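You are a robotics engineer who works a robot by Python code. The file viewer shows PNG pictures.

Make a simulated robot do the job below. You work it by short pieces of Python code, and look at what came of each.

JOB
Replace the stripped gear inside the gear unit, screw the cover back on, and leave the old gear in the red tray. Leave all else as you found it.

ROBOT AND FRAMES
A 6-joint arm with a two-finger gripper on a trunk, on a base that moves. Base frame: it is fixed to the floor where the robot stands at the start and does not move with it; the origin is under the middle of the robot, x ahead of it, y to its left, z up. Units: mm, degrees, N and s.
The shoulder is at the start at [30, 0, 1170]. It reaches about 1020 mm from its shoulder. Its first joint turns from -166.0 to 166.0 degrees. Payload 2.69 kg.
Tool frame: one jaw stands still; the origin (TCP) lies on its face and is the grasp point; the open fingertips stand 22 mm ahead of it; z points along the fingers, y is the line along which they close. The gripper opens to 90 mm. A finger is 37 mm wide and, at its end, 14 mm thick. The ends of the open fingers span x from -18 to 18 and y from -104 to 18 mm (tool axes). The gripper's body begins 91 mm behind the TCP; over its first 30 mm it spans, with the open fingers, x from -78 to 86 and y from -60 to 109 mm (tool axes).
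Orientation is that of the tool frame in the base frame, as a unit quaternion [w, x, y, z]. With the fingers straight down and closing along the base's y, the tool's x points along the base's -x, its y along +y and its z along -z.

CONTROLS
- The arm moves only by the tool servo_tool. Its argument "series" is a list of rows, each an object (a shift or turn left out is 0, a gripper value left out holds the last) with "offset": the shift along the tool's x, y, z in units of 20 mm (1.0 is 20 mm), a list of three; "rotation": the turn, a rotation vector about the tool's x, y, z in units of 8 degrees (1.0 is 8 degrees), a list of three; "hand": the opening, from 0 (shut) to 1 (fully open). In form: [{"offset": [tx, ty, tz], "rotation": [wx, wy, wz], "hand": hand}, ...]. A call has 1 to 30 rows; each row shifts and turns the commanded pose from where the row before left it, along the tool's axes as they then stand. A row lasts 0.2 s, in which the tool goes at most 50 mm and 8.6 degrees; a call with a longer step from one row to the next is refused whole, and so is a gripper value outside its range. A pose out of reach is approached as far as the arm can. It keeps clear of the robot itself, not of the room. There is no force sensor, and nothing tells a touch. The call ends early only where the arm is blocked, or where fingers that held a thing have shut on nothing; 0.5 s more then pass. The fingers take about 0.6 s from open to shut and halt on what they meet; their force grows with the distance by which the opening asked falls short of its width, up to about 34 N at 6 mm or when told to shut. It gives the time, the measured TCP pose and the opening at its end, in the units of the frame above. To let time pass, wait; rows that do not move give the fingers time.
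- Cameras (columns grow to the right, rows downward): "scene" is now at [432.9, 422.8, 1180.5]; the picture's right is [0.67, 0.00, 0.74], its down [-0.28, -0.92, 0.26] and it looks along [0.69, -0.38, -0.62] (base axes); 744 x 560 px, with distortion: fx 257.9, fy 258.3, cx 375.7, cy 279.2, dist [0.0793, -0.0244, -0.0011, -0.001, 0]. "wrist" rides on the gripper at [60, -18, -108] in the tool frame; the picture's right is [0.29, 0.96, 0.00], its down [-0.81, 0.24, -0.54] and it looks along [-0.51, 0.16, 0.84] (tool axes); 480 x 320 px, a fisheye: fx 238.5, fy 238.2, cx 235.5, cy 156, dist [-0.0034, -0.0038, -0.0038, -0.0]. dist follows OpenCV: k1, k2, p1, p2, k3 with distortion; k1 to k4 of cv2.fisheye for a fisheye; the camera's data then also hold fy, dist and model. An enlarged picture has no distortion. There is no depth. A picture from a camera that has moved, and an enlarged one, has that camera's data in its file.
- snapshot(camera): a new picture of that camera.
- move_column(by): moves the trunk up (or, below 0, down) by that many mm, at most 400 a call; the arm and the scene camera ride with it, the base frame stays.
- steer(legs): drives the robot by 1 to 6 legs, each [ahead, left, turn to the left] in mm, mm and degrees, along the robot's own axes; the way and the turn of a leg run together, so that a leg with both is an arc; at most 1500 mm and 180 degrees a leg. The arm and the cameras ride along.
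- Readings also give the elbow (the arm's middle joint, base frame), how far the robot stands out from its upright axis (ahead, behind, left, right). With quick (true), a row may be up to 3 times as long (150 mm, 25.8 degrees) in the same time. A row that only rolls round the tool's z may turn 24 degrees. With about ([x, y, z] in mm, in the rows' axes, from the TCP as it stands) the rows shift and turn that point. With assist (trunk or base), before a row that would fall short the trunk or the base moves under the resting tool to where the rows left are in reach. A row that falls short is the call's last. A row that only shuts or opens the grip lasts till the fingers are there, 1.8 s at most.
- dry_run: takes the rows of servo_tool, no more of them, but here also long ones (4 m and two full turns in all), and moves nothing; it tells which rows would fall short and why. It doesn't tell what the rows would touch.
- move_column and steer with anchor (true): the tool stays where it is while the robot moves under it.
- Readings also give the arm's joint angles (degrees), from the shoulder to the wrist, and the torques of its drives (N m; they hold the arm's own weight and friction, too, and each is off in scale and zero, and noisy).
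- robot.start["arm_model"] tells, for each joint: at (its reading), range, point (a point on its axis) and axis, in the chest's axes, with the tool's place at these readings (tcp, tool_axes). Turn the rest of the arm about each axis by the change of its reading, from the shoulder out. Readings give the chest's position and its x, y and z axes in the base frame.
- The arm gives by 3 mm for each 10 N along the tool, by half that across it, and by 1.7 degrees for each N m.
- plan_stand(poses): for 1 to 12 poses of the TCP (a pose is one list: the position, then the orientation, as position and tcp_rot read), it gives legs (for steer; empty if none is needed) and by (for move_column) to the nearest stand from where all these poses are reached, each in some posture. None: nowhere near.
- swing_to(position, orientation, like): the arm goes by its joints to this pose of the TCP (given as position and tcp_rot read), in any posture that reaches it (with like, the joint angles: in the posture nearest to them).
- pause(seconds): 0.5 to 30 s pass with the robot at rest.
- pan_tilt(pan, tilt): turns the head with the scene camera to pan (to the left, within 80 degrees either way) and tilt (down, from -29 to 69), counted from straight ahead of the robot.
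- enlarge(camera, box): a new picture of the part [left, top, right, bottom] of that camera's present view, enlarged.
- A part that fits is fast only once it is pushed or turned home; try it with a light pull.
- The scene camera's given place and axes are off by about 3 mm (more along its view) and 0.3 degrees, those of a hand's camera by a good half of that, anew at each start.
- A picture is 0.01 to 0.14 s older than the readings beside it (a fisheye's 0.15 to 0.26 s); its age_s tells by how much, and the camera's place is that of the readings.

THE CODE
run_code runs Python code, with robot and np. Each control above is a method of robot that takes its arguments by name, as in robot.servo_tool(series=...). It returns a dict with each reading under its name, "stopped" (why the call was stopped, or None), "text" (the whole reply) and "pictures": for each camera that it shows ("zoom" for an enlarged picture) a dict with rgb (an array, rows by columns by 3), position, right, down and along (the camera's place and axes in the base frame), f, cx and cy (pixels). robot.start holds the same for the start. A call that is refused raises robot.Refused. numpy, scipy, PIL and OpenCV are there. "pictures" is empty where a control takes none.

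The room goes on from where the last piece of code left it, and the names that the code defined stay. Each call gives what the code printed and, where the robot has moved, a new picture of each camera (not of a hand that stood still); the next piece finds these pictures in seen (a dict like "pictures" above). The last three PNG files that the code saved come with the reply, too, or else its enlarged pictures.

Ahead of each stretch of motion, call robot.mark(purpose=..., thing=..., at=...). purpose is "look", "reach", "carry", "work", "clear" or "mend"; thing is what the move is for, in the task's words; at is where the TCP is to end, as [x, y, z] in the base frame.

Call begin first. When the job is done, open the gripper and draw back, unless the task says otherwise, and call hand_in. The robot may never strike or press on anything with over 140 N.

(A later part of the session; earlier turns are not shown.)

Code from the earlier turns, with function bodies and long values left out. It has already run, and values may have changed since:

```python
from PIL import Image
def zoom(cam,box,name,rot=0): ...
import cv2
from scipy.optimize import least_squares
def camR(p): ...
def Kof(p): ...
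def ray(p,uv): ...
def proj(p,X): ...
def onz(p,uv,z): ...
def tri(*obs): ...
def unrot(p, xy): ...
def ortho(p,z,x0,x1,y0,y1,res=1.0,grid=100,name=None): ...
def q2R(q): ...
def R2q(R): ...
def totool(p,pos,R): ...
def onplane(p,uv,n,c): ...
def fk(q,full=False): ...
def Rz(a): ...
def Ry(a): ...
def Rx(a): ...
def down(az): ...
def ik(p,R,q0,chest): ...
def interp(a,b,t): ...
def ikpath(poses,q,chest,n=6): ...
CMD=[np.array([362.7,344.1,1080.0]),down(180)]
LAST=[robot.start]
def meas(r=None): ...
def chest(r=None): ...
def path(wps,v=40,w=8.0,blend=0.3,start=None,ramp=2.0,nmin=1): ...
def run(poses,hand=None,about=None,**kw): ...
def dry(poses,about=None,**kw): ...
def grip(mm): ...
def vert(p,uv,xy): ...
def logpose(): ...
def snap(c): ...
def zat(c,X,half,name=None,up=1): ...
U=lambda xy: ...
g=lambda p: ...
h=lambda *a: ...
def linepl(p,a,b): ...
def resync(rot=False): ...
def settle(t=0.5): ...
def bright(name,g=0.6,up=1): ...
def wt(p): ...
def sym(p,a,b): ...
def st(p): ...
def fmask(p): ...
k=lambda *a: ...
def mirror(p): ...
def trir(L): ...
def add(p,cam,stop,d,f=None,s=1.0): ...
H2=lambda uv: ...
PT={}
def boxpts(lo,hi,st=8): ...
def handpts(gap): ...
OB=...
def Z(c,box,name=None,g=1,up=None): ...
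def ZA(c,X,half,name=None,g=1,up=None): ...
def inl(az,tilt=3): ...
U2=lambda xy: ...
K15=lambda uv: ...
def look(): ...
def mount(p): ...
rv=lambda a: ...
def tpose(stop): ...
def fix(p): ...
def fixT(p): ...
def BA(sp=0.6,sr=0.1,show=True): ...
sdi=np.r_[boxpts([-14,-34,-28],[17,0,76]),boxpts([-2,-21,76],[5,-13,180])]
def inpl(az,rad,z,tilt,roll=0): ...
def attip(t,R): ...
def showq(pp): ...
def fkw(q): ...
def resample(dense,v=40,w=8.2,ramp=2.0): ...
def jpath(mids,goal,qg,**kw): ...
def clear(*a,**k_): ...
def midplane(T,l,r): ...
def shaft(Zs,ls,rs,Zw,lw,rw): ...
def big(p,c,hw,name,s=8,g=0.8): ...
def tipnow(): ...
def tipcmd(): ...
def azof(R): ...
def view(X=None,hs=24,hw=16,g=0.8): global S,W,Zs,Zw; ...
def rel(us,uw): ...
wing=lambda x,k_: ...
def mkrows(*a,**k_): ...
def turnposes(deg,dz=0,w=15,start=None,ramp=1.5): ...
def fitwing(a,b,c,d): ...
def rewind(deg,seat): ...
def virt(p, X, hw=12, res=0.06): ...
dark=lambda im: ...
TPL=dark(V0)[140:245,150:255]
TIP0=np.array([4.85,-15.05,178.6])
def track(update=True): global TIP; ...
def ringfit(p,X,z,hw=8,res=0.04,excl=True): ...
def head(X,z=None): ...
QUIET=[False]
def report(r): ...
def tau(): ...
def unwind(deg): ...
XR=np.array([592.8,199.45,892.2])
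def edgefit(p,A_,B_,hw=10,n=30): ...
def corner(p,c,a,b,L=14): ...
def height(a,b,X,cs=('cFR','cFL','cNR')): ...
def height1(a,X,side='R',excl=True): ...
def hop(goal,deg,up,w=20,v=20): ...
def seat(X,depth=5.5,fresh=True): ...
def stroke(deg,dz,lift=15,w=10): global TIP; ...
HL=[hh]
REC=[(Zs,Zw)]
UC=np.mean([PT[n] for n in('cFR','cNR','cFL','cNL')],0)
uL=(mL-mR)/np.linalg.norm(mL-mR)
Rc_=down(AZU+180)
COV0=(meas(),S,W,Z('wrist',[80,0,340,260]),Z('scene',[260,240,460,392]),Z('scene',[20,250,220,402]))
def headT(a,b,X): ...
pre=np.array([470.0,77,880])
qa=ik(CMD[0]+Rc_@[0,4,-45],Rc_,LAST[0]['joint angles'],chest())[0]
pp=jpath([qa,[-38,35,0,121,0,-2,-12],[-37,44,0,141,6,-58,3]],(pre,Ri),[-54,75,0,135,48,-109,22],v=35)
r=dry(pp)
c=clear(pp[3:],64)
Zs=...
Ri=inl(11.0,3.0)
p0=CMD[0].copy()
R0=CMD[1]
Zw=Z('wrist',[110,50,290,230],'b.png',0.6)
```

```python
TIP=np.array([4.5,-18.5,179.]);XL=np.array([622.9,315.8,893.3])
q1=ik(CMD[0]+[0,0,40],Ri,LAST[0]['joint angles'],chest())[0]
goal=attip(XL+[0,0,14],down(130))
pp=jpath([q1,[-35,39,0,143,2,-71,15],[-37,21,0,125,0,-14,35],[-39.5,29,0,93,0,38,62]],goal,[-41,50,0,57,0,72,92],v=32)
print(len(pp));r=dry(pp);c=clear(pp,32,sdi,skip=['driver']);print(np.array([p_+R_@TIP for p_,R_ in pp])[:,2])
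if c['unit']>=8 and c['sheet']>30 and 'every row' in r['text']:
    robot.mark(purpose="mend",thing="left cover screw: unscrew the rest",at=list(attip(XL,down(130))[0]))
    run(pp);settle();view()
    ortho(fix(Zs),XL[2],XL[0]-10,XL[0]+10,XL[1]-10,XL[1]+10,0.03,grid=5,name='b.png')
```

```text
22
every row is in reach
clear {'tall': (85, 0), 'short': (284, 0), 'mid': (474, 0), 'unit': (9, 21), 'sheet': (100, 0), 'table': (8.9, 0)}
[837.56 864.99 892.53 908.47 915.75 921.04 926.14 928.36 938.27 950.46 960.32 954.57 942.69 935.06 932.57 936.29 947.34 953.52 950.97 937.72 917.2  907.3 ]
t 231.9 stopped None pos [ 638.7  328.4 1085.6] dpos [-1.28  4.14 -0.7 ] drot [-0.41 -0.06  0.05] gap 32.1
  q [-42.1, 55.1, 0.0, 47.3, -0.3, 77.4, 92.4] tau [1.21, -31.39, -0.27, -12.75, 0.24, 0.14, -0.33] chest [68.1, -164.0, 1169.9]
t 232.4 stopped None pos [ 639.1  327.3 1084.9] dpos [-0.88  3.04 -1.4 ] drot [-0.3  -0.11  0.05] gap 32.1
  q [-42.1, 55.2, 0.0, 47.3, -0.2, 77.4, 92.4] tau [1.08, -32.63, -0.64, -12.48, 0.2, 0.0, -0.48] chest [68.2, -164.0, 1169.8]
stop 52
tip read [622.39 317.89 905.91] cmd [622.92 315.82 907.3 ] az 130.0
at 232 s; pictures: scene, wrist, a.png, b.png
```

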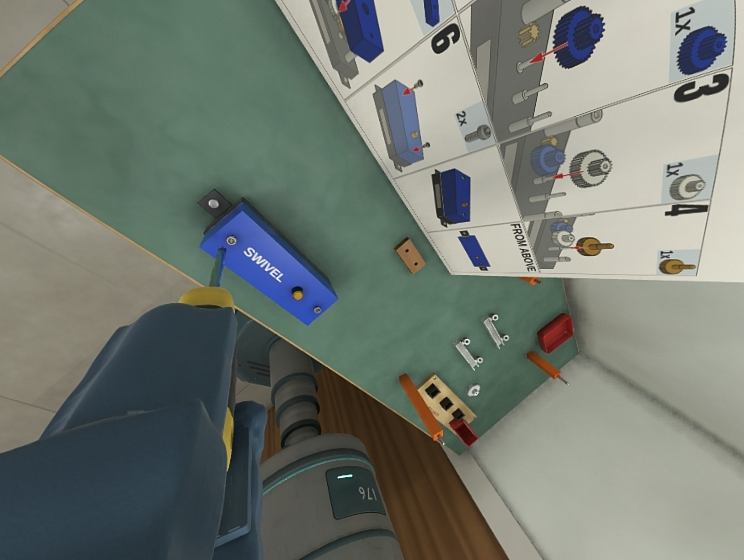

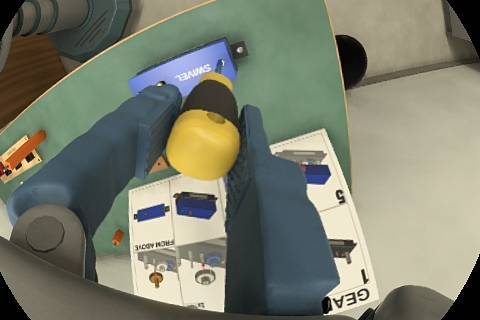

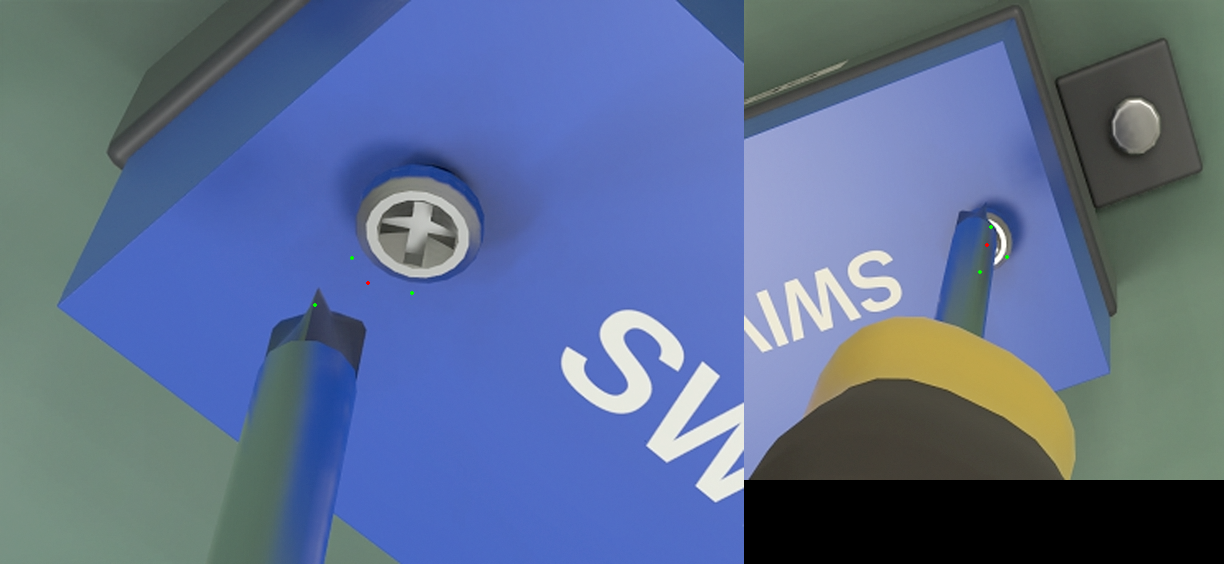

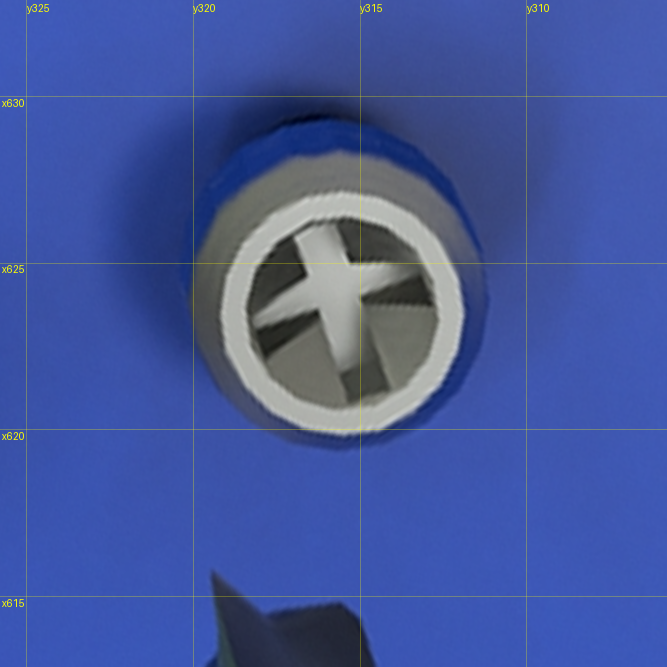

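```python
def fitw(sc,wr,z0=175.5,sz=1.5):
    Ts,Tw=fixT(Zs),fixT(Zw);o=np.array([744,0])
    s_=least_squares(lambda x:np.r_[np.ravel([proj(Ts,wing(x,k_))-uv for k_,uv in sc.items()]),np.ravel([proj(Tw,wing(x,k_))-uv+o for k_,uv in wr.items()]),(x[2]-z0)/sz],[5,-17.8,z0,2.8,5]);print(s_.x,s_.fun);return s_.x
x=fitw({0:(272,326),1:(319,289),2:(365,322)},{0:(985,203),3:(959,211)})
TIP=np.array([x[0],x[1],x[2]+3.3]);WA=x[4]
def newtemplate():
    global TPL,TIP0,VC
    TIP0=TIP.copy();VC=TIP-[0,0,3.3];V=virt(Zs,VC);TPL=dark(V)[165:275,140:255];Image.fromarray(V[165:275,140:255]).resize((460,440)).save('b.png')
def track(update=True):
    global TIP
    m=cv2.matchTemplate(dark(virt(Zs,VC)),TPL,cv2.TM_CCOEFF_NORMED);_,sc,_,(u,v)=cv2.minMaxLoc(m)
    t=TIP0-0.06*np.array([u-140,v-165,0]);print('tracked',t,round(sc,2))
    if update and sc>0.7: TIP=t
newtemplate();head(XL);print(tipnow())
Zh=Z('wrist',[110,50,290,230],'c.png',0.8)
```

```text
[  7.95 -20.43 176.2    3.01   8.01] [ 3.01 -0.51 -2.84 -1.51  0.89  3.02  1.78 -2.03  1.03  0.74  0.47]
head [623.39 315.56 892.83] [0.05 0.05] scene only [623.54 315.56 893.3 ] 5089 1456
[618.7  319.28 905.4 ]
at 232 s; pictures: b.png, c.png
```

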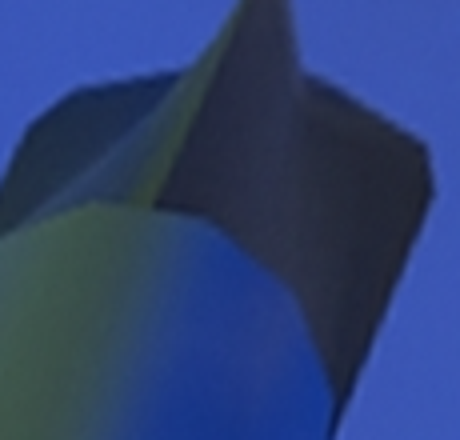

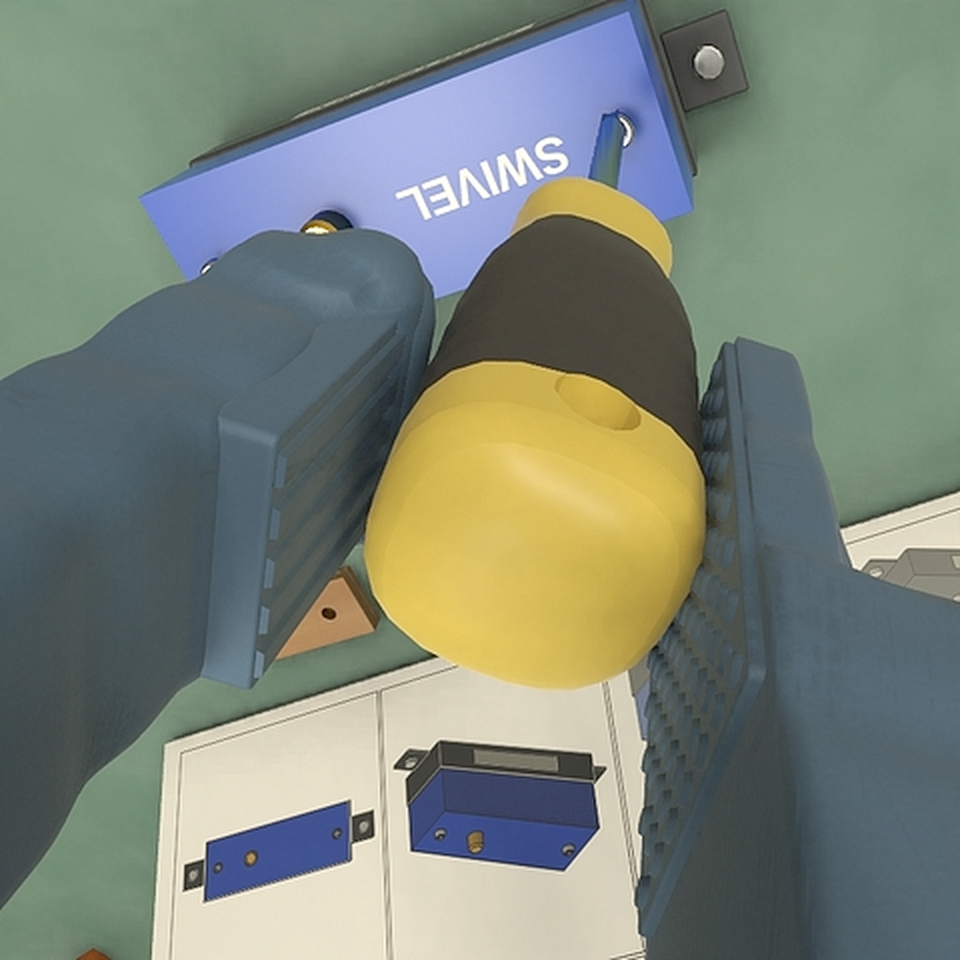

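```python
QUIET[0]=True;resync()
TIPW=np.array([5.5,-18.5])
run(path([attip([623.4,315.6,900],down(115))],v=8));
seat(XL,6.5);stroke(270,0.0,lift=16)
head(XL);height(Zs,Zw,XL,('cNL','cNR','cFL'))
Zb=ZA('scene',XL,50);HL.append(height1(Zb,XL,'L'))
```

```text
stop 53
tip read [624.14 313.17 902.32] cmd [623.4 315.6 900. ] az 115.0
tracked [  7.89 -20.37 179.5 ] 0.87
head [623.12 315.98 893.32] [0.06 0.06] scene only [623.14 316.04 893.3 ] 3553 3833
aim error [-1.08  2.9  -9.02]
seated [-0.21  0.11 -3.42] [1.59, -29.73, -0.61, -11.45, 0.31, -0.2, -0.47]
end of stroke [620.66 316.16 891.39] lag [-0.05  0.22  0.29] [0.81, -25.56, -0.97, -9.68, 0.23, -0.33, -0.46]
stop 54
tip read [622.97 313.6  903.95] cmd [622.4  318.47 902.8 ] az 25.1
tracked [  8.37 -19.35 179.5 ] 0.88
head [623.23 314.55 892.34] [0.09 0.09] scene only [623.3  314.16 893.3 ] 4181 2810
head - corner [ 22.07 -18.82   5.34] [0.43 0.43] [0.09 0.09] orig [ 22.38 -17.82   3.95]
head height 3.02 sideways -0.12 shift [ 0.32 -0.35  0.02] width 51.26
at 244 s; pictures: scene, wrist, a.png
```

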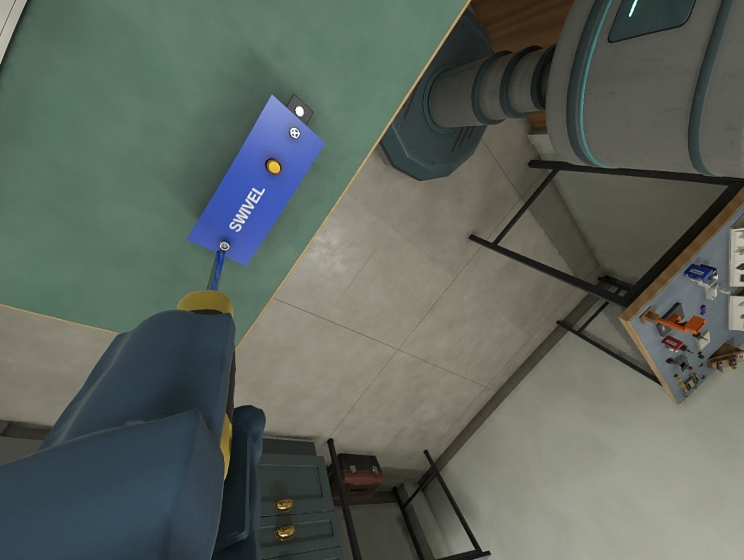

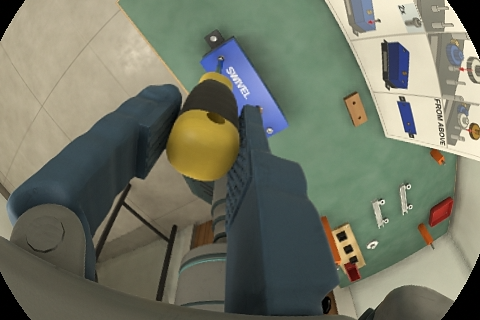

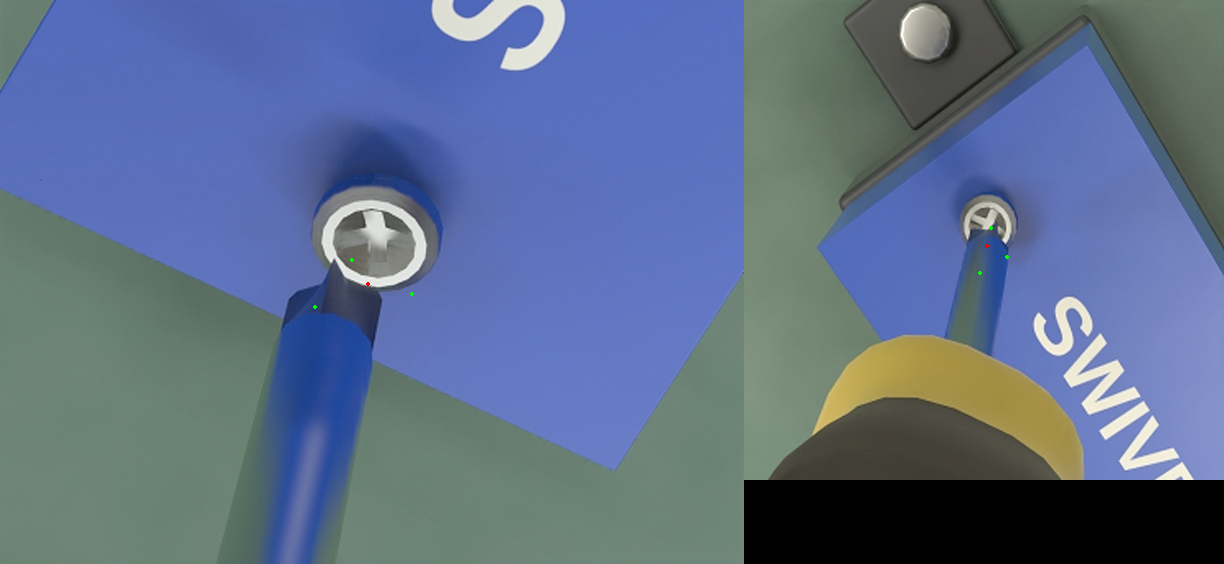

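```python
def patch(p,X,hw=12,res=0.05):
    g=np.arange(-hw,hw,res);A_,B_=np.meshgrid(g,g);P=np.stack([X[0]+A_,X[1]+B_,np.full_like(A_,X[2])],-1).reshape(-1,3)
    uv=proj(fix(p),P).reshape(len(g),len(g),2).astype(np.float32);return cv2.remap(p['rgb'],uv[...,0],uv[...,1],cv2.INTER_CUBIC)
lug=UC+uL*85;lug[2]=826
lug=onz(fix(Zw),(924-744,33),826);print(lug)
ref=cv2.cvtColor(patch(Zw,lug,6),cv2.COLOR_RGB2GRAY)
for a,b in REC+[(Zs,Zw)]:
    m=cv2.matchTemplate(cv2.cvtColor(patch(b,lug,10),cv2.COLOR_RGB2GRAY),ref,cv2.TM_CCOEFF_NORMED);_,sc,_,uv=cv2.minMaxLoc(m);sh=np.r_[(np.array(uv)-80)*0.05,0]
    ra,rb=ringfit(a,XL,XL[2],excl=False),ringfit(b,XL,XL[2],excl=False)
    print(b['stop'],'lug shift',sh,round(sc,2),'wrist',rb[0]-sh,'scene',ra[0]-sh,'stereo',tri((fix(a),ra[1]),(fix(b),rb[1]))[0]-sh)
Zr=ZA('scene',XR,24,'b.png')
```

```text
[629.67 339.38 826.  ]
36 lug shift [-0.35  0.45  0.  ] 0.95 wrist [623.57 314.31 893.3 ] scene [623.49 313.47 893.3 ] stereo [623.44 314.13 891.68]
38 lug shift [-0.7   0.95  0.  ] 0.95 wrist [623.44 314.53 893.3 ] scene [623.4  313.81 893.3 ] stereo [623.33 314.37 891.94]
40 lug shift [-1.9  3.   0. ] 0.96 wrist [623.4  314.12 893.3 ] scene [623.68 313.72 893.3 ] stereo [623.51 313.99 892.86]
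54 lug shift [0. 0. 0.] 1.0 wrist [623.3  314.64 893.3 ] scene [623.3  314.16 893.3 ] stereo [623.23 314.55 892.34]
at 244 s; pictures: b.png
```

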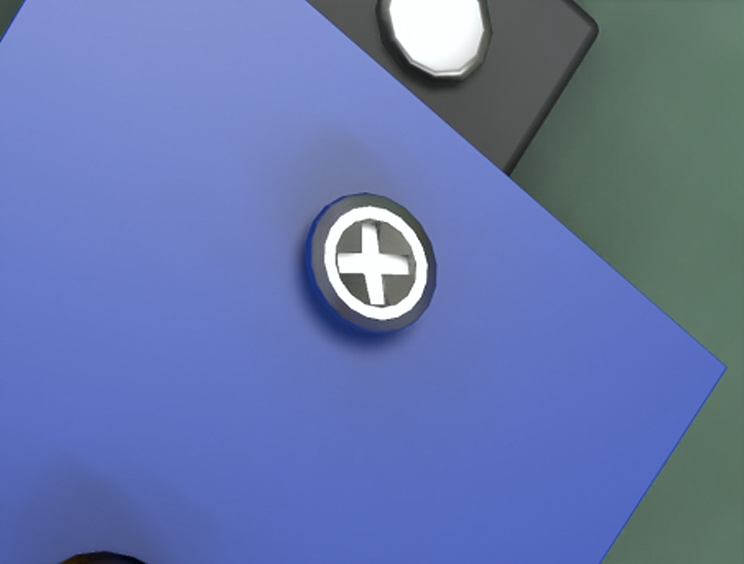

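```python
XL[2]=892.9
unwind(-180);seat(XL,6.0);stroke(180,0.0,lift=16)
head(XL);height(Zs,Zw,XL,('cNL','cNR','cFL'))
```

```text
stop 55
tip read [624.04 316.76 904.32] cmd [624.14 318.71 902.8 ] az 205.2
tracked [  8.43 -19.53 179.5 ] 0.79
head [623.02 316.26 893.48] [0.16 0.16] scene only [622.86 316.12 892.9 ] 4320 3466
aim error [ -1.21  -0.45 -11.42]
seated [ 0.56 -1.4  -1.7 ] [0.72, -28.97, -0.72, -11.48, 0.2, 0.1, -0.29]
end of stroke [623.11 315.49 890.9 ] lag [ 0.   -0.    0.29] [0.81, -25.91, -0.05, -10.3, -0.06, -0.2, -0.34]
stop 56
tip read [621.4  314.5  904.72] cmd [622.95 318.07 902.9 ] az 25.2
tracked [  6.69 -18.57 179.5 ] 0.86
head [621.89 314.74 893.86] [0.13 0.13] scene only [622.02 315.04 892.9 ] 3901 3456
head - corner [ 21.5  -19.14   7.69] [0.15 0.15] [0.13 0.13] orig [ 22.38 -17.82   3.95]
at 254 s; pictures: scene, wrist, a.png
```

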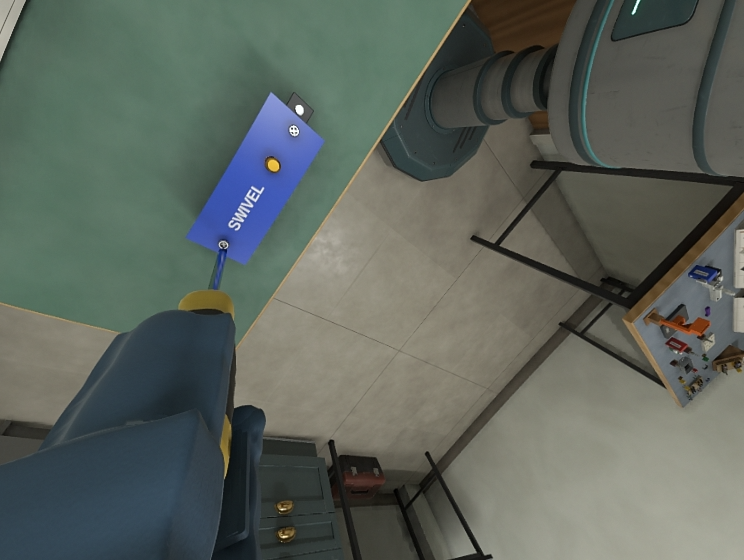

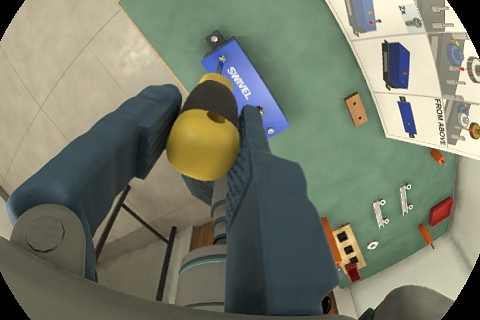

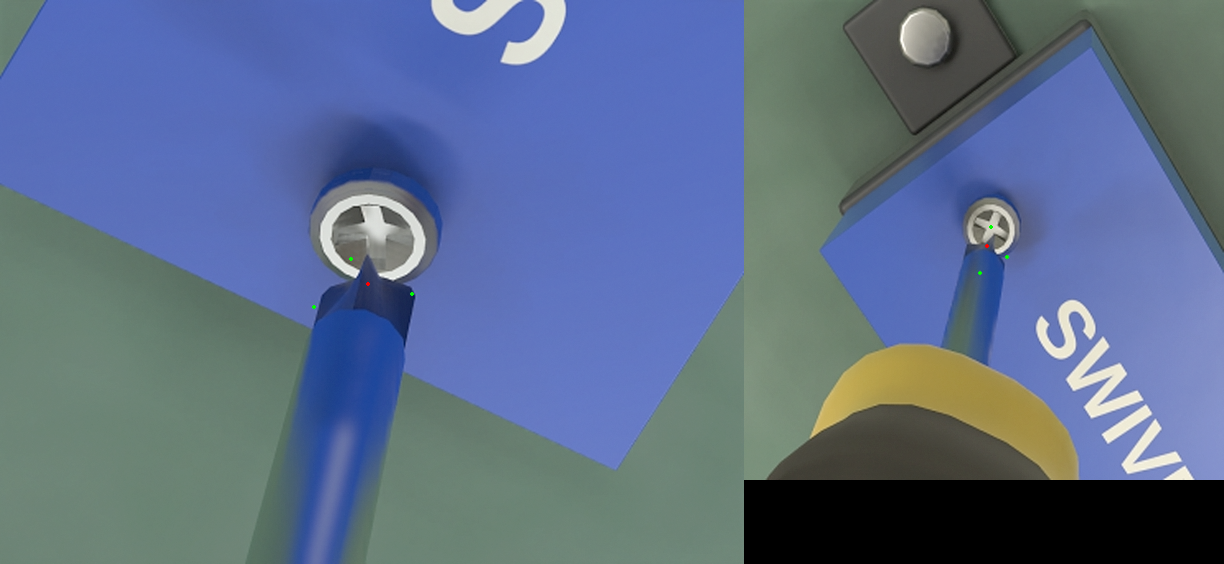

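```python
QUIET[0]=False;resync(True)
Ri2=inl(10.5,2.9);park=np.array([472.0,68.2,839.0])
def goto_park():
    qa=ik(*attip(tipcmd()+[-3,-10,25],CMD[1]@Rz(25*np.sign(-LAST[0]['joint angles'][6]))),LAST[0]['joint angles'],chest())[0]
    q1=ik(park+[0,0,45],Ri2,[-53,74,0,137,46,-109,22],chest())[0];j=qa[6]
    M=[qa,[-35,24,0,104,0,28,0.55*j],[-34,21,0,128,0,-16,0.2*j+5],[-34,39,0,143,2,-71,10],q1]
    pp=jpath(M,(park+[0,0,8],Ri2),[-53,81,0,131,46,-110,23],v=32,w=8.5)
    print(len(pp));r=dry(pp);c=clear(pp,32,sdi,skip=['driver']);print(np.array([p_+R_@TIP for p_,R_ in pp])[:,2])
    assert c['unit']>=6 and 'every row' in r['text'] and c['table']>1
    robot.mark(purpose="carry",thing="screwdriver, to the bench edge",at=list(park))
    run(pp);settle()
goto_park();S,W=look()
```

```text
32
every row is in reach
clear {'tall': (86, 30), 'short': (283, 30), 'mid': (475, 30), 'unit': (10, 0), 'sheet': (96, 31), 'table': (4.5, 31)}
[908.2  915.54 923.54 932.4  941.62 949.86 956.52 961.12 963.43 963.36 960.7  955.16 947.   940.31 935.77 933.28 933.02 935.41 941.29 951.92 956.42 951.58
 941.42 930.29 924.95 920.34 915.62 910.5  897.43 871.38 843.4  831.26]
t 261.6 stopped None pos [476.1  72.  888.3] dpos [3.32 2.83 1.51] drot [ 0.33  0.17 -0.21] gap 32.1
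  q [-53.2, 74.2, 0.0, 136.8, 46.3, -109.6, 22.4] tau [0.75, -21.35, -0.49, 1.62, 0.69, -1.7, -0.37] chest [67.9, -164.4, 1168.1]
t 262.5 stopped None pos [473.8  71.7 847.9] dpos [1.79 3.52 0.88] drot [-0.06  0.02  0.05] gap 32.1
  q [-53.3, 80.2, 0.0, 131.8, 46.7, -110.2, 22.8] tau [1.63, -21.38, -0.22, 1.93, 0.83, -1.73, -0.42] chest [67.9, -164.4, 1168.2]
t 263.0 stopped None pos [474.1  72.3 847.3] dpos [2.09 4.12 0.28] drot [-0.07  0.02 -0.27] gap 32.1
  q [-53.2, 80.3, 0.0, 131.8, 46.6, -110.2, 22.7] tau [1.61, -22.12, -0.46, 1.6, 0.92, -1.85, -0.35] chest [67.9, -164.4, 1168.2]
stop 57
at 263 s; pictures: scene, wrist
```

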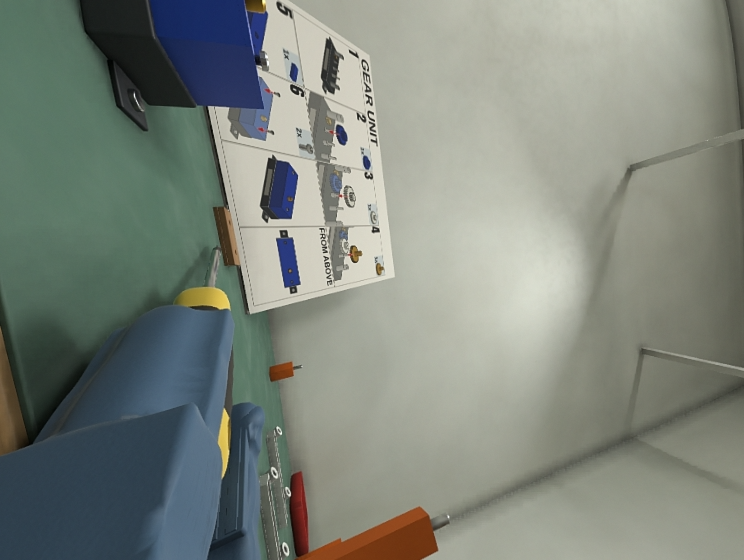

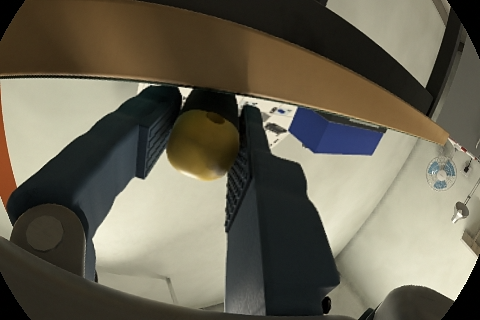

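```python
resync()
run(path([(np.array([473,71,839.0]),CMD[1])],v=5))
robot.mark(purpose="clear",thing="screwdriver",at=list(CMD[0]+[0,4,45]))
grip(48);PARK=meas()
robot.mark(purpose="reach",thing="cover",at=list(COV0[0][0]))
qa=ik(CMD[0]+CMD[1]@[-14,4,0],CMD[1],LAST[0]['joint angles'],chest())[0]
qb=ik(CMD[0]+CMD[1]@[-45,5,0],CMD[1],LAST[0]['joint angles'],chest())[0]
goal=(COV0[0][0]+[0,0,38]+Rc_@[0,4,0],Rc_)
pp=[(CMD[0]+CMD[1]@[-2,2,0],CMD[1])]+jpath([qa,qb,[-37,44,0,141,6,-58,3],[-38,35,0,121,0,-2,-12]],goal,[-40,48,0,85,0,45,-35],v=35)
print(len(pp));r=dry(pp);c=clear(pp[4:-1],66)
assert min(c.values())>=5 and 'every row' in r['text']
run(pp,hand={8:66/90});settle();S,W=look()
Zw=Z('wrist',[80,0,340,260],'b.png',0.8);Zs=Z('scene',[260,270,420,391],'a.png')
```

```text
t 264.0 stopped None pos [473.3  69.2 839.5] dpos [ 0.3 -1.8  0.5] drot [-0.07 -0.79 -0.19] gap 32.1
  q [-53.1, 82.2, 0.0, 130.5, 47.0, -111.3, 23.1] tau [1.61, -19.32, -0.69, 1.83, 0.28, -0.15, -0.25] chest [67.4, -164.7, 1168.2]
t 264.7 stopped None pos [472.7  70.4 838.7] dpos [-0.3 -0.6 -0.3] drot [ 0.13 -0.28 -0.11] gap 47.6
  q [-53.3, 81.9, 0.0, 130.6, 47.0, -110.8, 23.3] tau [2.13, -18.64, -0.65, 1.76, 0.82, -0.15, -0.19] chest [67.4, -164.2, 1168.2]
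19
every row is in reach
clear {'tall': (91, 0), 'short': (316, 2), 'mid': (471, 0), 'unit': (8, 13), 'sheet': (152, 13), 'driver': (22, 1), 'table': (57.5, 6)}
t 269.0 stopped None pos [581.  264.5 915.2] dpos [ 2.06 -1.92 -1.7 ] drot [-0.16  0.02 -0.14] gap 66.0
  q [-41.4, 52.6, 0.0, 80.8, 0.0, 46.6, -33.7] tau [1.01, -29.15, -0.37, -10.24, 0.16, 0.02, -0.45] chest [68.1, -165.4, 1168.8]
t 269.5 stopped None pos [581.2 264.6 914.8] dpos [ 2.26 -1.82 -2.1 ] drot [-0.16  0.02 -0.14] gap 66.0
  q [-41.4, 52.6, 0.0, 80.9, 0.0, 46.4, -33.7] tau [0.95, -29.42, -0.42, -10.3, 0.05, -0.13, -0.31] chest [68.2, -165.4, 1168.8]
stop 58
at 269 s; pictures: scene, wrist, b.png, a.png
```

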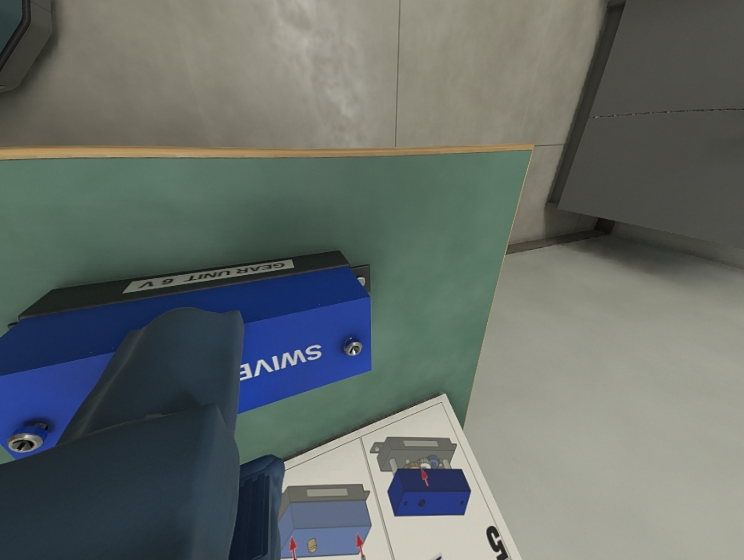

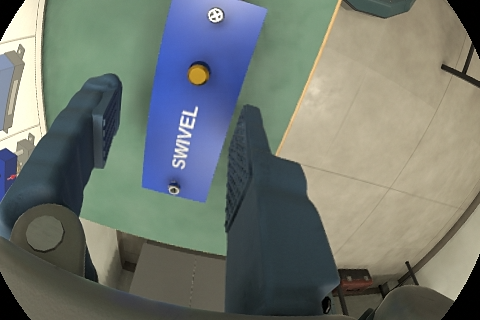

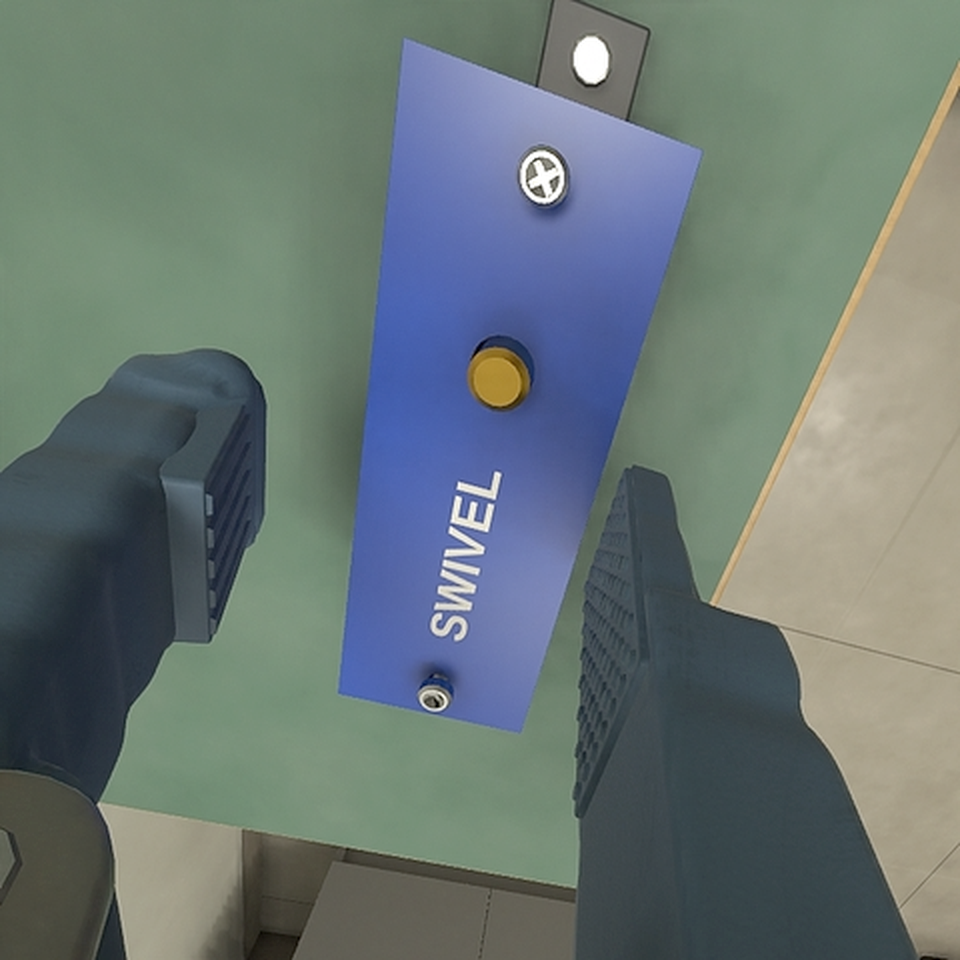

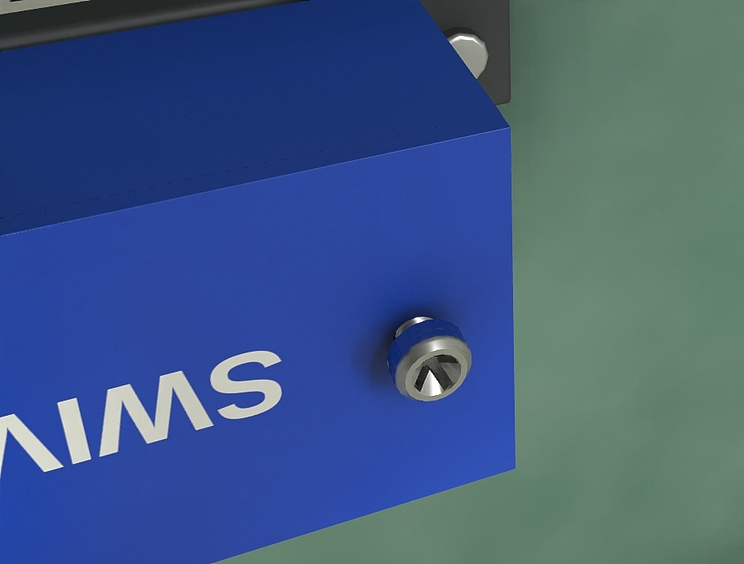

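```python
Ts,Tw=fixT(Zs),fixT(Zw)
a=tri((Ts,(511,127)),(Tw,H2((521,733))));b=tri((Ts,(515,469)),(Tw,H2((338,694))));print(a,b,'left head',tri((Ts,(437,376)),(Tw,H2((433,699)))))
zc=(a[0][2]+b[0][2])/2
Cc=onplane(Tw,H2([(521,733),(338,694),(403,38),(703,151)]),[0,0,1],zc);print(Cc)
ynear=(Cc[0,1]+Cc[3,1])/2;xm=Cc[:,0].mean()
resync();p0=CMD[0].copy()
run(path([(p0+Rc_@[xm,ynear+3.5,zc-20],Rc_),(p0+Rc_@[xm,ynear+2.5,zc+2],Rc_),(p0+Rc_@[xm,ynear+0.2,zc+8],Rc_)],v=10));settle()
pa=meas()[0];grip(0);settle();print('shift on closing',Rc_.T@(meas()[0]-pa))
S,W=look();COV1=(meas(),S,W,Z('wrist',[80,0,340,260]),Z('scene',[240,240,500,437]),Z('scene',[20,250,220,402]))
robot.mark(purpose="carry",thing="cover",at=[640,-48,852])
run(path([(CMD[0]+[0,0,9]+Rc_@[0,(Rc_.T@(meas()[0]-pa))[1],0],Rc_)],v=3));settle();S,W=look()
Zs=Z('scene',[240,240,500,437],'a.png',0.8)
```

```text
(array([-73.13,  -2.61,  28.89]), array([0.08, 0.08])) (array([-73.18, -54.69,  28.87]), array([0.18, 0.18])) left head (array([-61.36, -28.57,  22.14]), array([0.01, 0.01]))
[[-73.21  -2.65  28.88]
 [-73.42 -54.8   28.88]
 [ 70.87 -54.74  28.88]
 [ 70.93  -2.78  28.88]]
t 270.9 stopped None pos [581.2 262.3 879.8] dpos [-2.74 -2.84  1.88] drot [-0.16  0.02 -0.14] gap 66.0
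  q [-41.3, 56.0, 0.0, 80.3, 0.0, 43.7, -33.7] tau [1.16, -30.13, -0.07, -9.89, 0.14, -0.01, -0.43] chest [68.3, -165.3, 1168.7]
t 271.4 stopped None pos [581.2 262.3 880. ] dpos [-2.74 -2.84  2.08] drot [-0.16  0.02 -0.14] gap 66.0
  q [-41.3, 55.9, 0.0, 80.3, 0.0, 43.6, -33.7] tau [1.13, -29.75, -0.36, -10.08, 0.2, 0.08, -0.4] chest [68.2, -165.3, 1168.8]
t 272.5 stopped None pos [581.6 262.7 879.6] dpos [-2.34 -2.44  1.68] drot [-0.07  0.09  0.02] gap 51.3
  q [-41.3, 56.0, 0.0, 80.1, 0.1, 43.8, -33.9] tau [0.66, -29.49, -0.47, -9.24, 0.39, 0.24, -0.43] chest [68.4, -165.4, 1168.8]
t 273.0 stopped None pos [581.6 262.7 879.6] dpos [-2.34 -2.44  1.68] drot [-0.07  0.09  0.02] gap 51.3
  q [-41.3, 56.1, 0.0, 80.1, 0.1, 43.8, -33.9] tau [0.21, -28.43, -0.51, -9.37, 0.51, 0.21, -0.28] chest [68.4, -165.4, 1168.8]
shift on closing [-0.49 -0.29  0.4 ]
stop 59
t 274.3 stopped None pos [584.3 264.  888.2] dpos [ 0.08 -1.07  1.28] drot [ 0.2   0.3  -0.23] gap 51.3
  q [-41.1, 55.4, 0.0, 80.0, 0.3, 44.5, -34.2] tau [1.43, -29.87, -0.73, -10.29, 0.29, 0.03, -0.48] chest [68.3, -165.3, 1168.8]
t 274.8 stopped None pos [584.2 263.8 887.9] dpos [-0.02 -1.27  0.98] drot [ 0.04  0.32 -0.23] gap 51.3
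  q [-41.1, 55.4, 0.0, 80.0, 0.3, 44.5, -34.1] tau [1.39, -29.48, -0.57, -10.15, 0.08, -0.02, -0.41] chest [68.3, -165.3, 1168.7]
stop 60
at 275 s; pictures: scene, wrist, a.png
```

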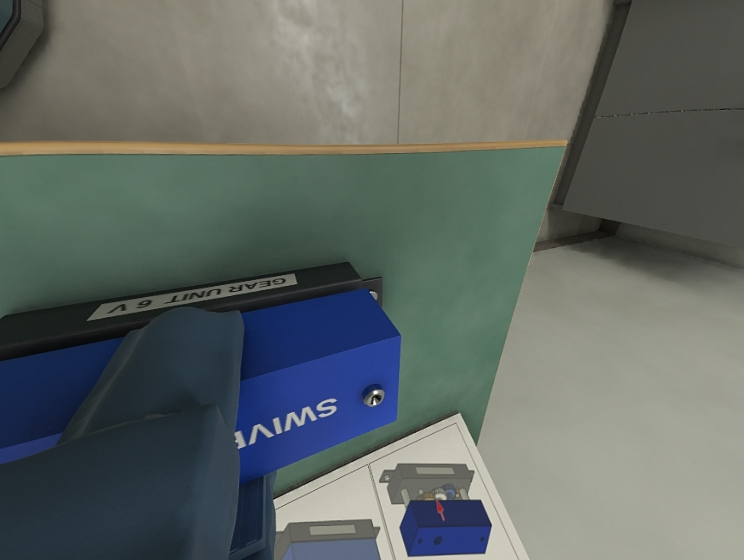

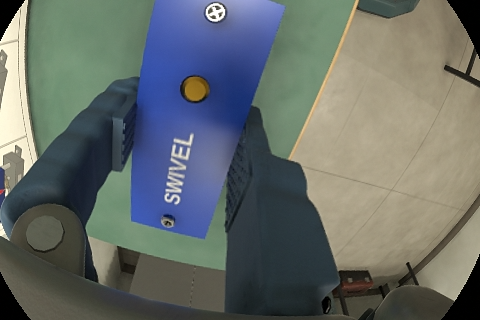

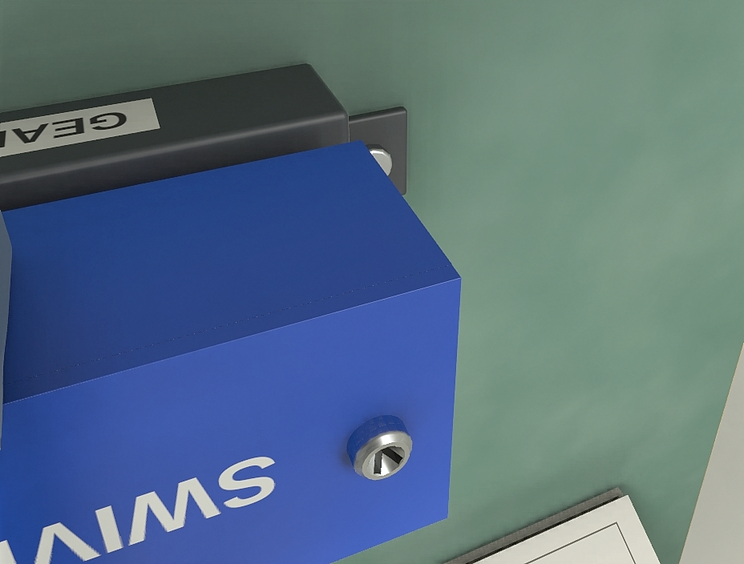

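```python
run(path([(CMD[0]+[-1.8,-0.7,8],Rc_),(CMD[0]+[-1.8,-0.7,58],Rc_)],v=[5,15]));settle();S,W=look()
cov=boxpts([-74,-52,-12],[72,0,31])
PC=np.array([640,-48,852.5])
pp=path([([625,40,945],Rc_),(PC+[0,0,45],Rc_),(PC+[0,0,8],Rc_)],v=[40,30,15]);clear(pp,60,cov);dry(pp)
Zs=Z('scene',[60,210,400,468],'a.png',0.7)
```

```text
t 276.6 stopped None pos [580.8 263.4 945.7] dpos [-1.62 -0.97  0.78] drot [ 0.02  0.16 -0.23] gap 51.3
  q [-41.2, 49.7, 0.0, 81.1, 0.3, 49.1, -34.0] tau [1.77, -28.94, -0.49, -11.22, 0.24, 0.13, -0.45] chest [68.0, -165.4, 1168.8]
t 277.1 stopped None pos [581.  263.3 945.2] dpos [-1.42 -1.07  0.28] drot [ 0.04  0.32 -0.23] gap 51.3
  q [-41.2, 49.7, 0.0, 81.1, 0.3, 49.0, -34.0] tau [1.11, -29.75, -0.4, -10.88, 0.18, -0.08, -0.41] chest [68.2, -165.4, 1168.7]
stop 61
clear {'tall': (1, 11), 'short': (121, 12), 'mid': (282, 12), 'unit': (16, 0), 'sheet': (27, 12), 'driver': (68, 3), 'table': (7.8, 12)}
every row is in reach
at 277 s; pictures: scene, wrist, a.png
```

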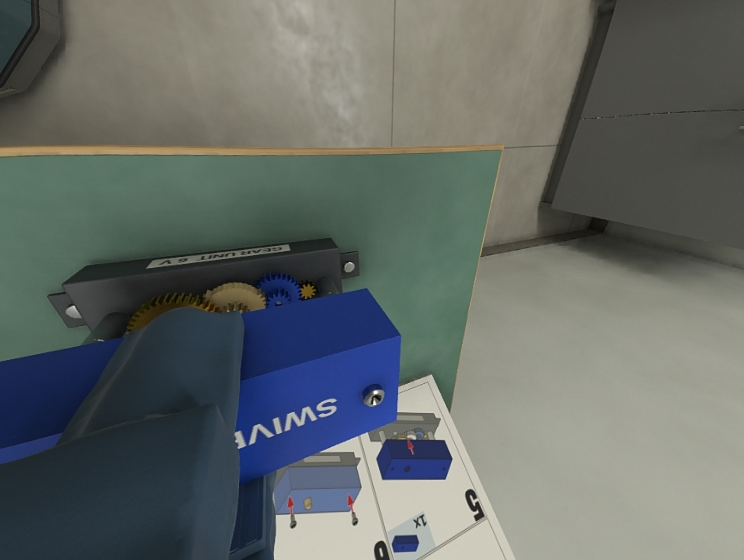

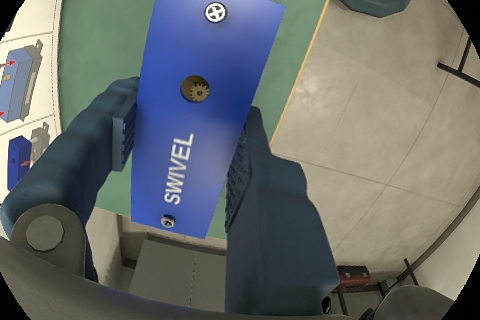

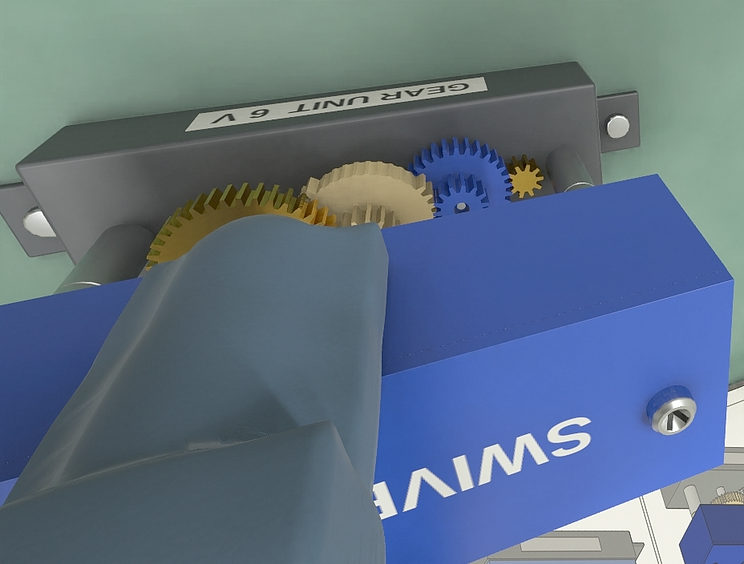

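```python
OB['holder']=([713,85.6,826],Rz(-14.5),[15,33,5]);OB['shaft']=([602,76,830],Rz(10),[52,5,8])
OB['rail1']=([614,-208,828],Rz(-14.5),[22,62,7]);OB['rail2']=([698,-232,828],Rz(-14.5),[22,62,7])
for az,c_ in [(255.4,(680,-45)),(235,(675,-50)),(215,(660,-45)),(195,(650,-45)),(175,(640,-45))]:
    Rr=down(az);p_=np.r_[c_,852.5]-Rr@[-1,-26,0];print(az,p_);clear([(p_,Rr)],64,cov)
```

```text
255.4 [654.59 -39.41 852.5 ]
clear {'tall': (16, 0), 'short': (110, 0), 'mid': (290, 0), 'unit': (132, 0), 'sheet': (13, 0), 'driver': (62, 0), 'holder': (29, 0), 'shaft': (52, 0), 'rail1': (39, 0), 'rail2': (45, 0), 'table': (-0.2, 0)}
235 [653.13 -35.91 852.5 ]
clear {'tall': (38, 0), 'short': (114, 0), 'mid': (288, 0), 'unit': (100, 0), 'sheet': (-1, 0), 'driver': (63, 0), 'holder': (30, 0), 'shaft': (69, 0), 'rail1': (29, 0), 'rail2': (56, 0), 'table': (-0.2, 0)}
215 [644.27 -24.28 852.5 ]
clear {'tall': (59, 0), 'short': (126, 0), 'mid': (313, 0), 'unit': (70, 0), 'sheet': (4, 0), 'driver': (62, 0), 'holder': (34, 0), 'shaft': (77, 0), 'rail1': (35, 0), 'rail2': (68, 0), 'table': (-0.2, 0)}
195 [642.3  -20.14 852.5 ]
clear {'tall': (58, 0), 'short': (133, 0), 'mid': (322, 0), 'unit': (77, 0), 'sheet': (13, 0), 'driver': (68, 0), 'holder': (51, 0), 'shaft': (77, 0), 'rail1': (48, 0), 'rail2': (74, 0), 'table': (-0.2, 0)}
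175 [641.27 -19.01 852.5 ]
clear {'tall': (42, 0), 'short': (127, 0), 'mid': (324, 0), 'unit': (73, 0), 'sheet': (20, 0), 'driver': (64, 0), 'holder': (67, 0), 'shaft': (73, 0), 'rail1': (46, 0), 'rail2': (77, 0), 'table': (-0.2, 0)}
at 277 s; pictures: none, as the robot has not moved
```

```python
RC=down(205);PC=np.r_[640,-48,852.9]-RC@[-1,-26,0]
pp=path([([612,90,948],down(222)),(PC+[0,0,50],RC),(PC+[0,0,7],RC)],v=[35,30,15]);c=clear(pp,55,cov)
assert min(v for n,v in c.items() if n!='table')>=12
robot.mark(purpose="carry",thing="cover",at=list(PC))
run(pp);dz=PC[2]-0.5-meas()[0][2]
run(path([(CMD[0]+[0,0,dz],RC)],v=4));settle();S,W=look()
```

```text
clear {'tall': (46, 12), 'short': (148, 13), 'mid': (328, 13), 'unit': (17, 0), 'sheet': (25, 13), 'driver': (57, 6), 'holder': (48, 12), 'shaft': (60, 7), 'rail1': (46, 12), 'rail2': (85, 13), 'table': (7.2, 13)}
t 280.3 stopped None pos [625.1 -25.9 858.5] dpos [-3.01 -1.04 -1.4 ] drot [ 0.29  0.3  -0.18] gap 51.3
  q [-14.7, 48.5, 0.0, 102.8, 0.5, 28.6, -10.4] tau [1.25, -26.52, -0.8, -7.82, 0.04, -0.03, -0.39] chest [69.6, -166.6, 1169.2]
t 281.0 stopped None pos [623.3 -25.6 854.9] dpos [-4.81 -0.74  1.1 ] drot [ 0.29  0.3  -0.18] gap 51.3
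  q [-14.6, 49.2, 0.0, 102.6, 0.5, 28.2, -10.5] tau [0.93, -25.1, -0.63, -7.68, 0.04, 0.15, -0.36] chest [69.7, -166.5, 1169.2]
t 281.5 stopped None pos [623.1 -25.6 854.6] dpos [-5.01 -0.74  0.8 ] drot [0.09 0.14 0.07] gap 51.3
  q [-14.7, 49.2, 0.0, 102.5, 0.2, 28.4, -10.2] tau [1.18, -24.83, -0.15, -8.61, 0.39, -0.01, -0.44] chest [69.5, -166.6, 1169.2]
stop 62
at 282 s; pictures: scene, wrist
```

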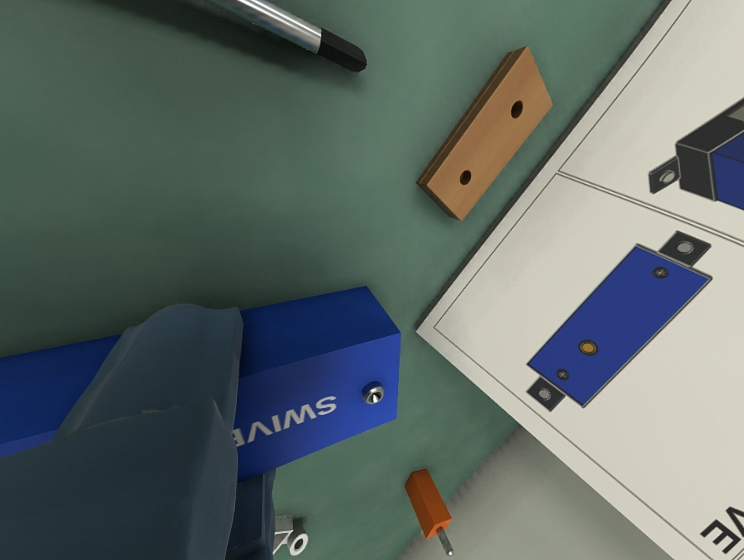

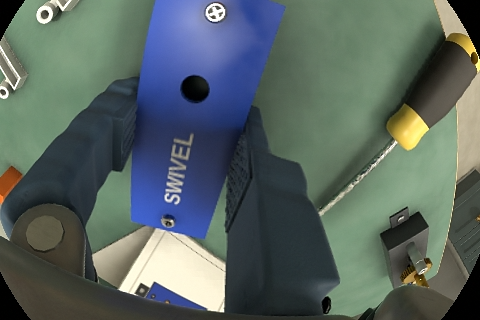

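```python
run([(CMD[0]+[0,0,-2.2],RC)])
robot.mark(purpose="clear",thing="cover",at=list(CMD[0]+[0,0,60]))
grip(62);COVP=meas();resync()
BR=PT['brass'].copy();pb=BR+Rc_@[0,10,0]
robot.mark(purpose="reach",thing="brass output gear",at=list(pb))
OB['cover']=(COVP[0]+RC@[-1,-26,10],RC,[73,27,22])
pp=path([(CMD[0]+RC@[0,3,-8],RC),(CMD[0]+RC@[0,4,-60],RC),([598,150,945],down(240)),(pb+[0,0,45],Rc_)],v=[8,25,35,30]);c=clear(pp[4:],40)
assert min(c.values())>=8
run(pp,hand={6:32/90});settle();S,W=look()
Zw=Z('wrist',[100,0,320,220],'b.png',0.7);Zs=Z('scene',[130,230,430,457],'a.png',0.7,1.5)
```

```text
t 282.0 stopped None pos [624.2 -25.2 852.8] dpos [-3.91 -0.34  1.2 ] drot [-0.5   0.12  0.07] gap 51.3
  q [-14.9, 49.3, 0.0, 102.4, -0.6, 28.3, -9.3] tau [1.93, -21.3, -0.16, -7.04, 0.33, -0.27, -0.29] chest [69.4, -167.7, 1169.7]
t 282.8 stopped None pos [625.1 -25.8 850.6] dpos [-3.01 -0.94 -1.  ] drot [ 0.22  0.05 -0.04] gap 62.4
  q [-14.7, 49.5, 0.0, 102.7, 0.4, 27.5, -10.4] tau [1.38, -26.02, -0.71, -7.51, 0.16, -0.06, -0.4] chest [69.5, -166.4, 1170.2]
clear {'tall': (70, 0), 'short': (193, 0), 'mid': (366, 0), 'unit': (23, 8), 'sheet': (98, 0), 'driver': (57, 1), 'holder': (88, 2), 'shaft': (64, 1), 'rail1': (119, 0), 'rail2': (149, 0), 'cover': (38, 0), 'table': (73.4, 0)}
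t 285.9 stopped None pos [593.6 235.5 943.7] dpos [1.98 0.39 1.25] drot [ 0.34  0.12 -0.39] gap 32.4
  q [-38.6, 48.9, 0.0, 83.2, 0.4, 47.6, -36.4] tau [0.43, -27.48, -0.31, -10.34, 0.09, 0.02, -0.37] chest [69.6, -165.8, 1170.8]
t 286.4 stopped None pos [593.4 237.  944.3] dpos [1.78 1.89 1.85] drot [ 0.27  0.21 -0.39] gap 32.4
  q [-38.7, 49.0, 0.0, 83.0, 0.3, 47.8, -36.4] tau [1.51, -28.49, -0.24, -9.96, 0.23, -0.05, -0.41] chest [69.6, -165.8, 1170.8]
stop 63
at 286 s; pictures: scene, wrist, b.png, a.png
```

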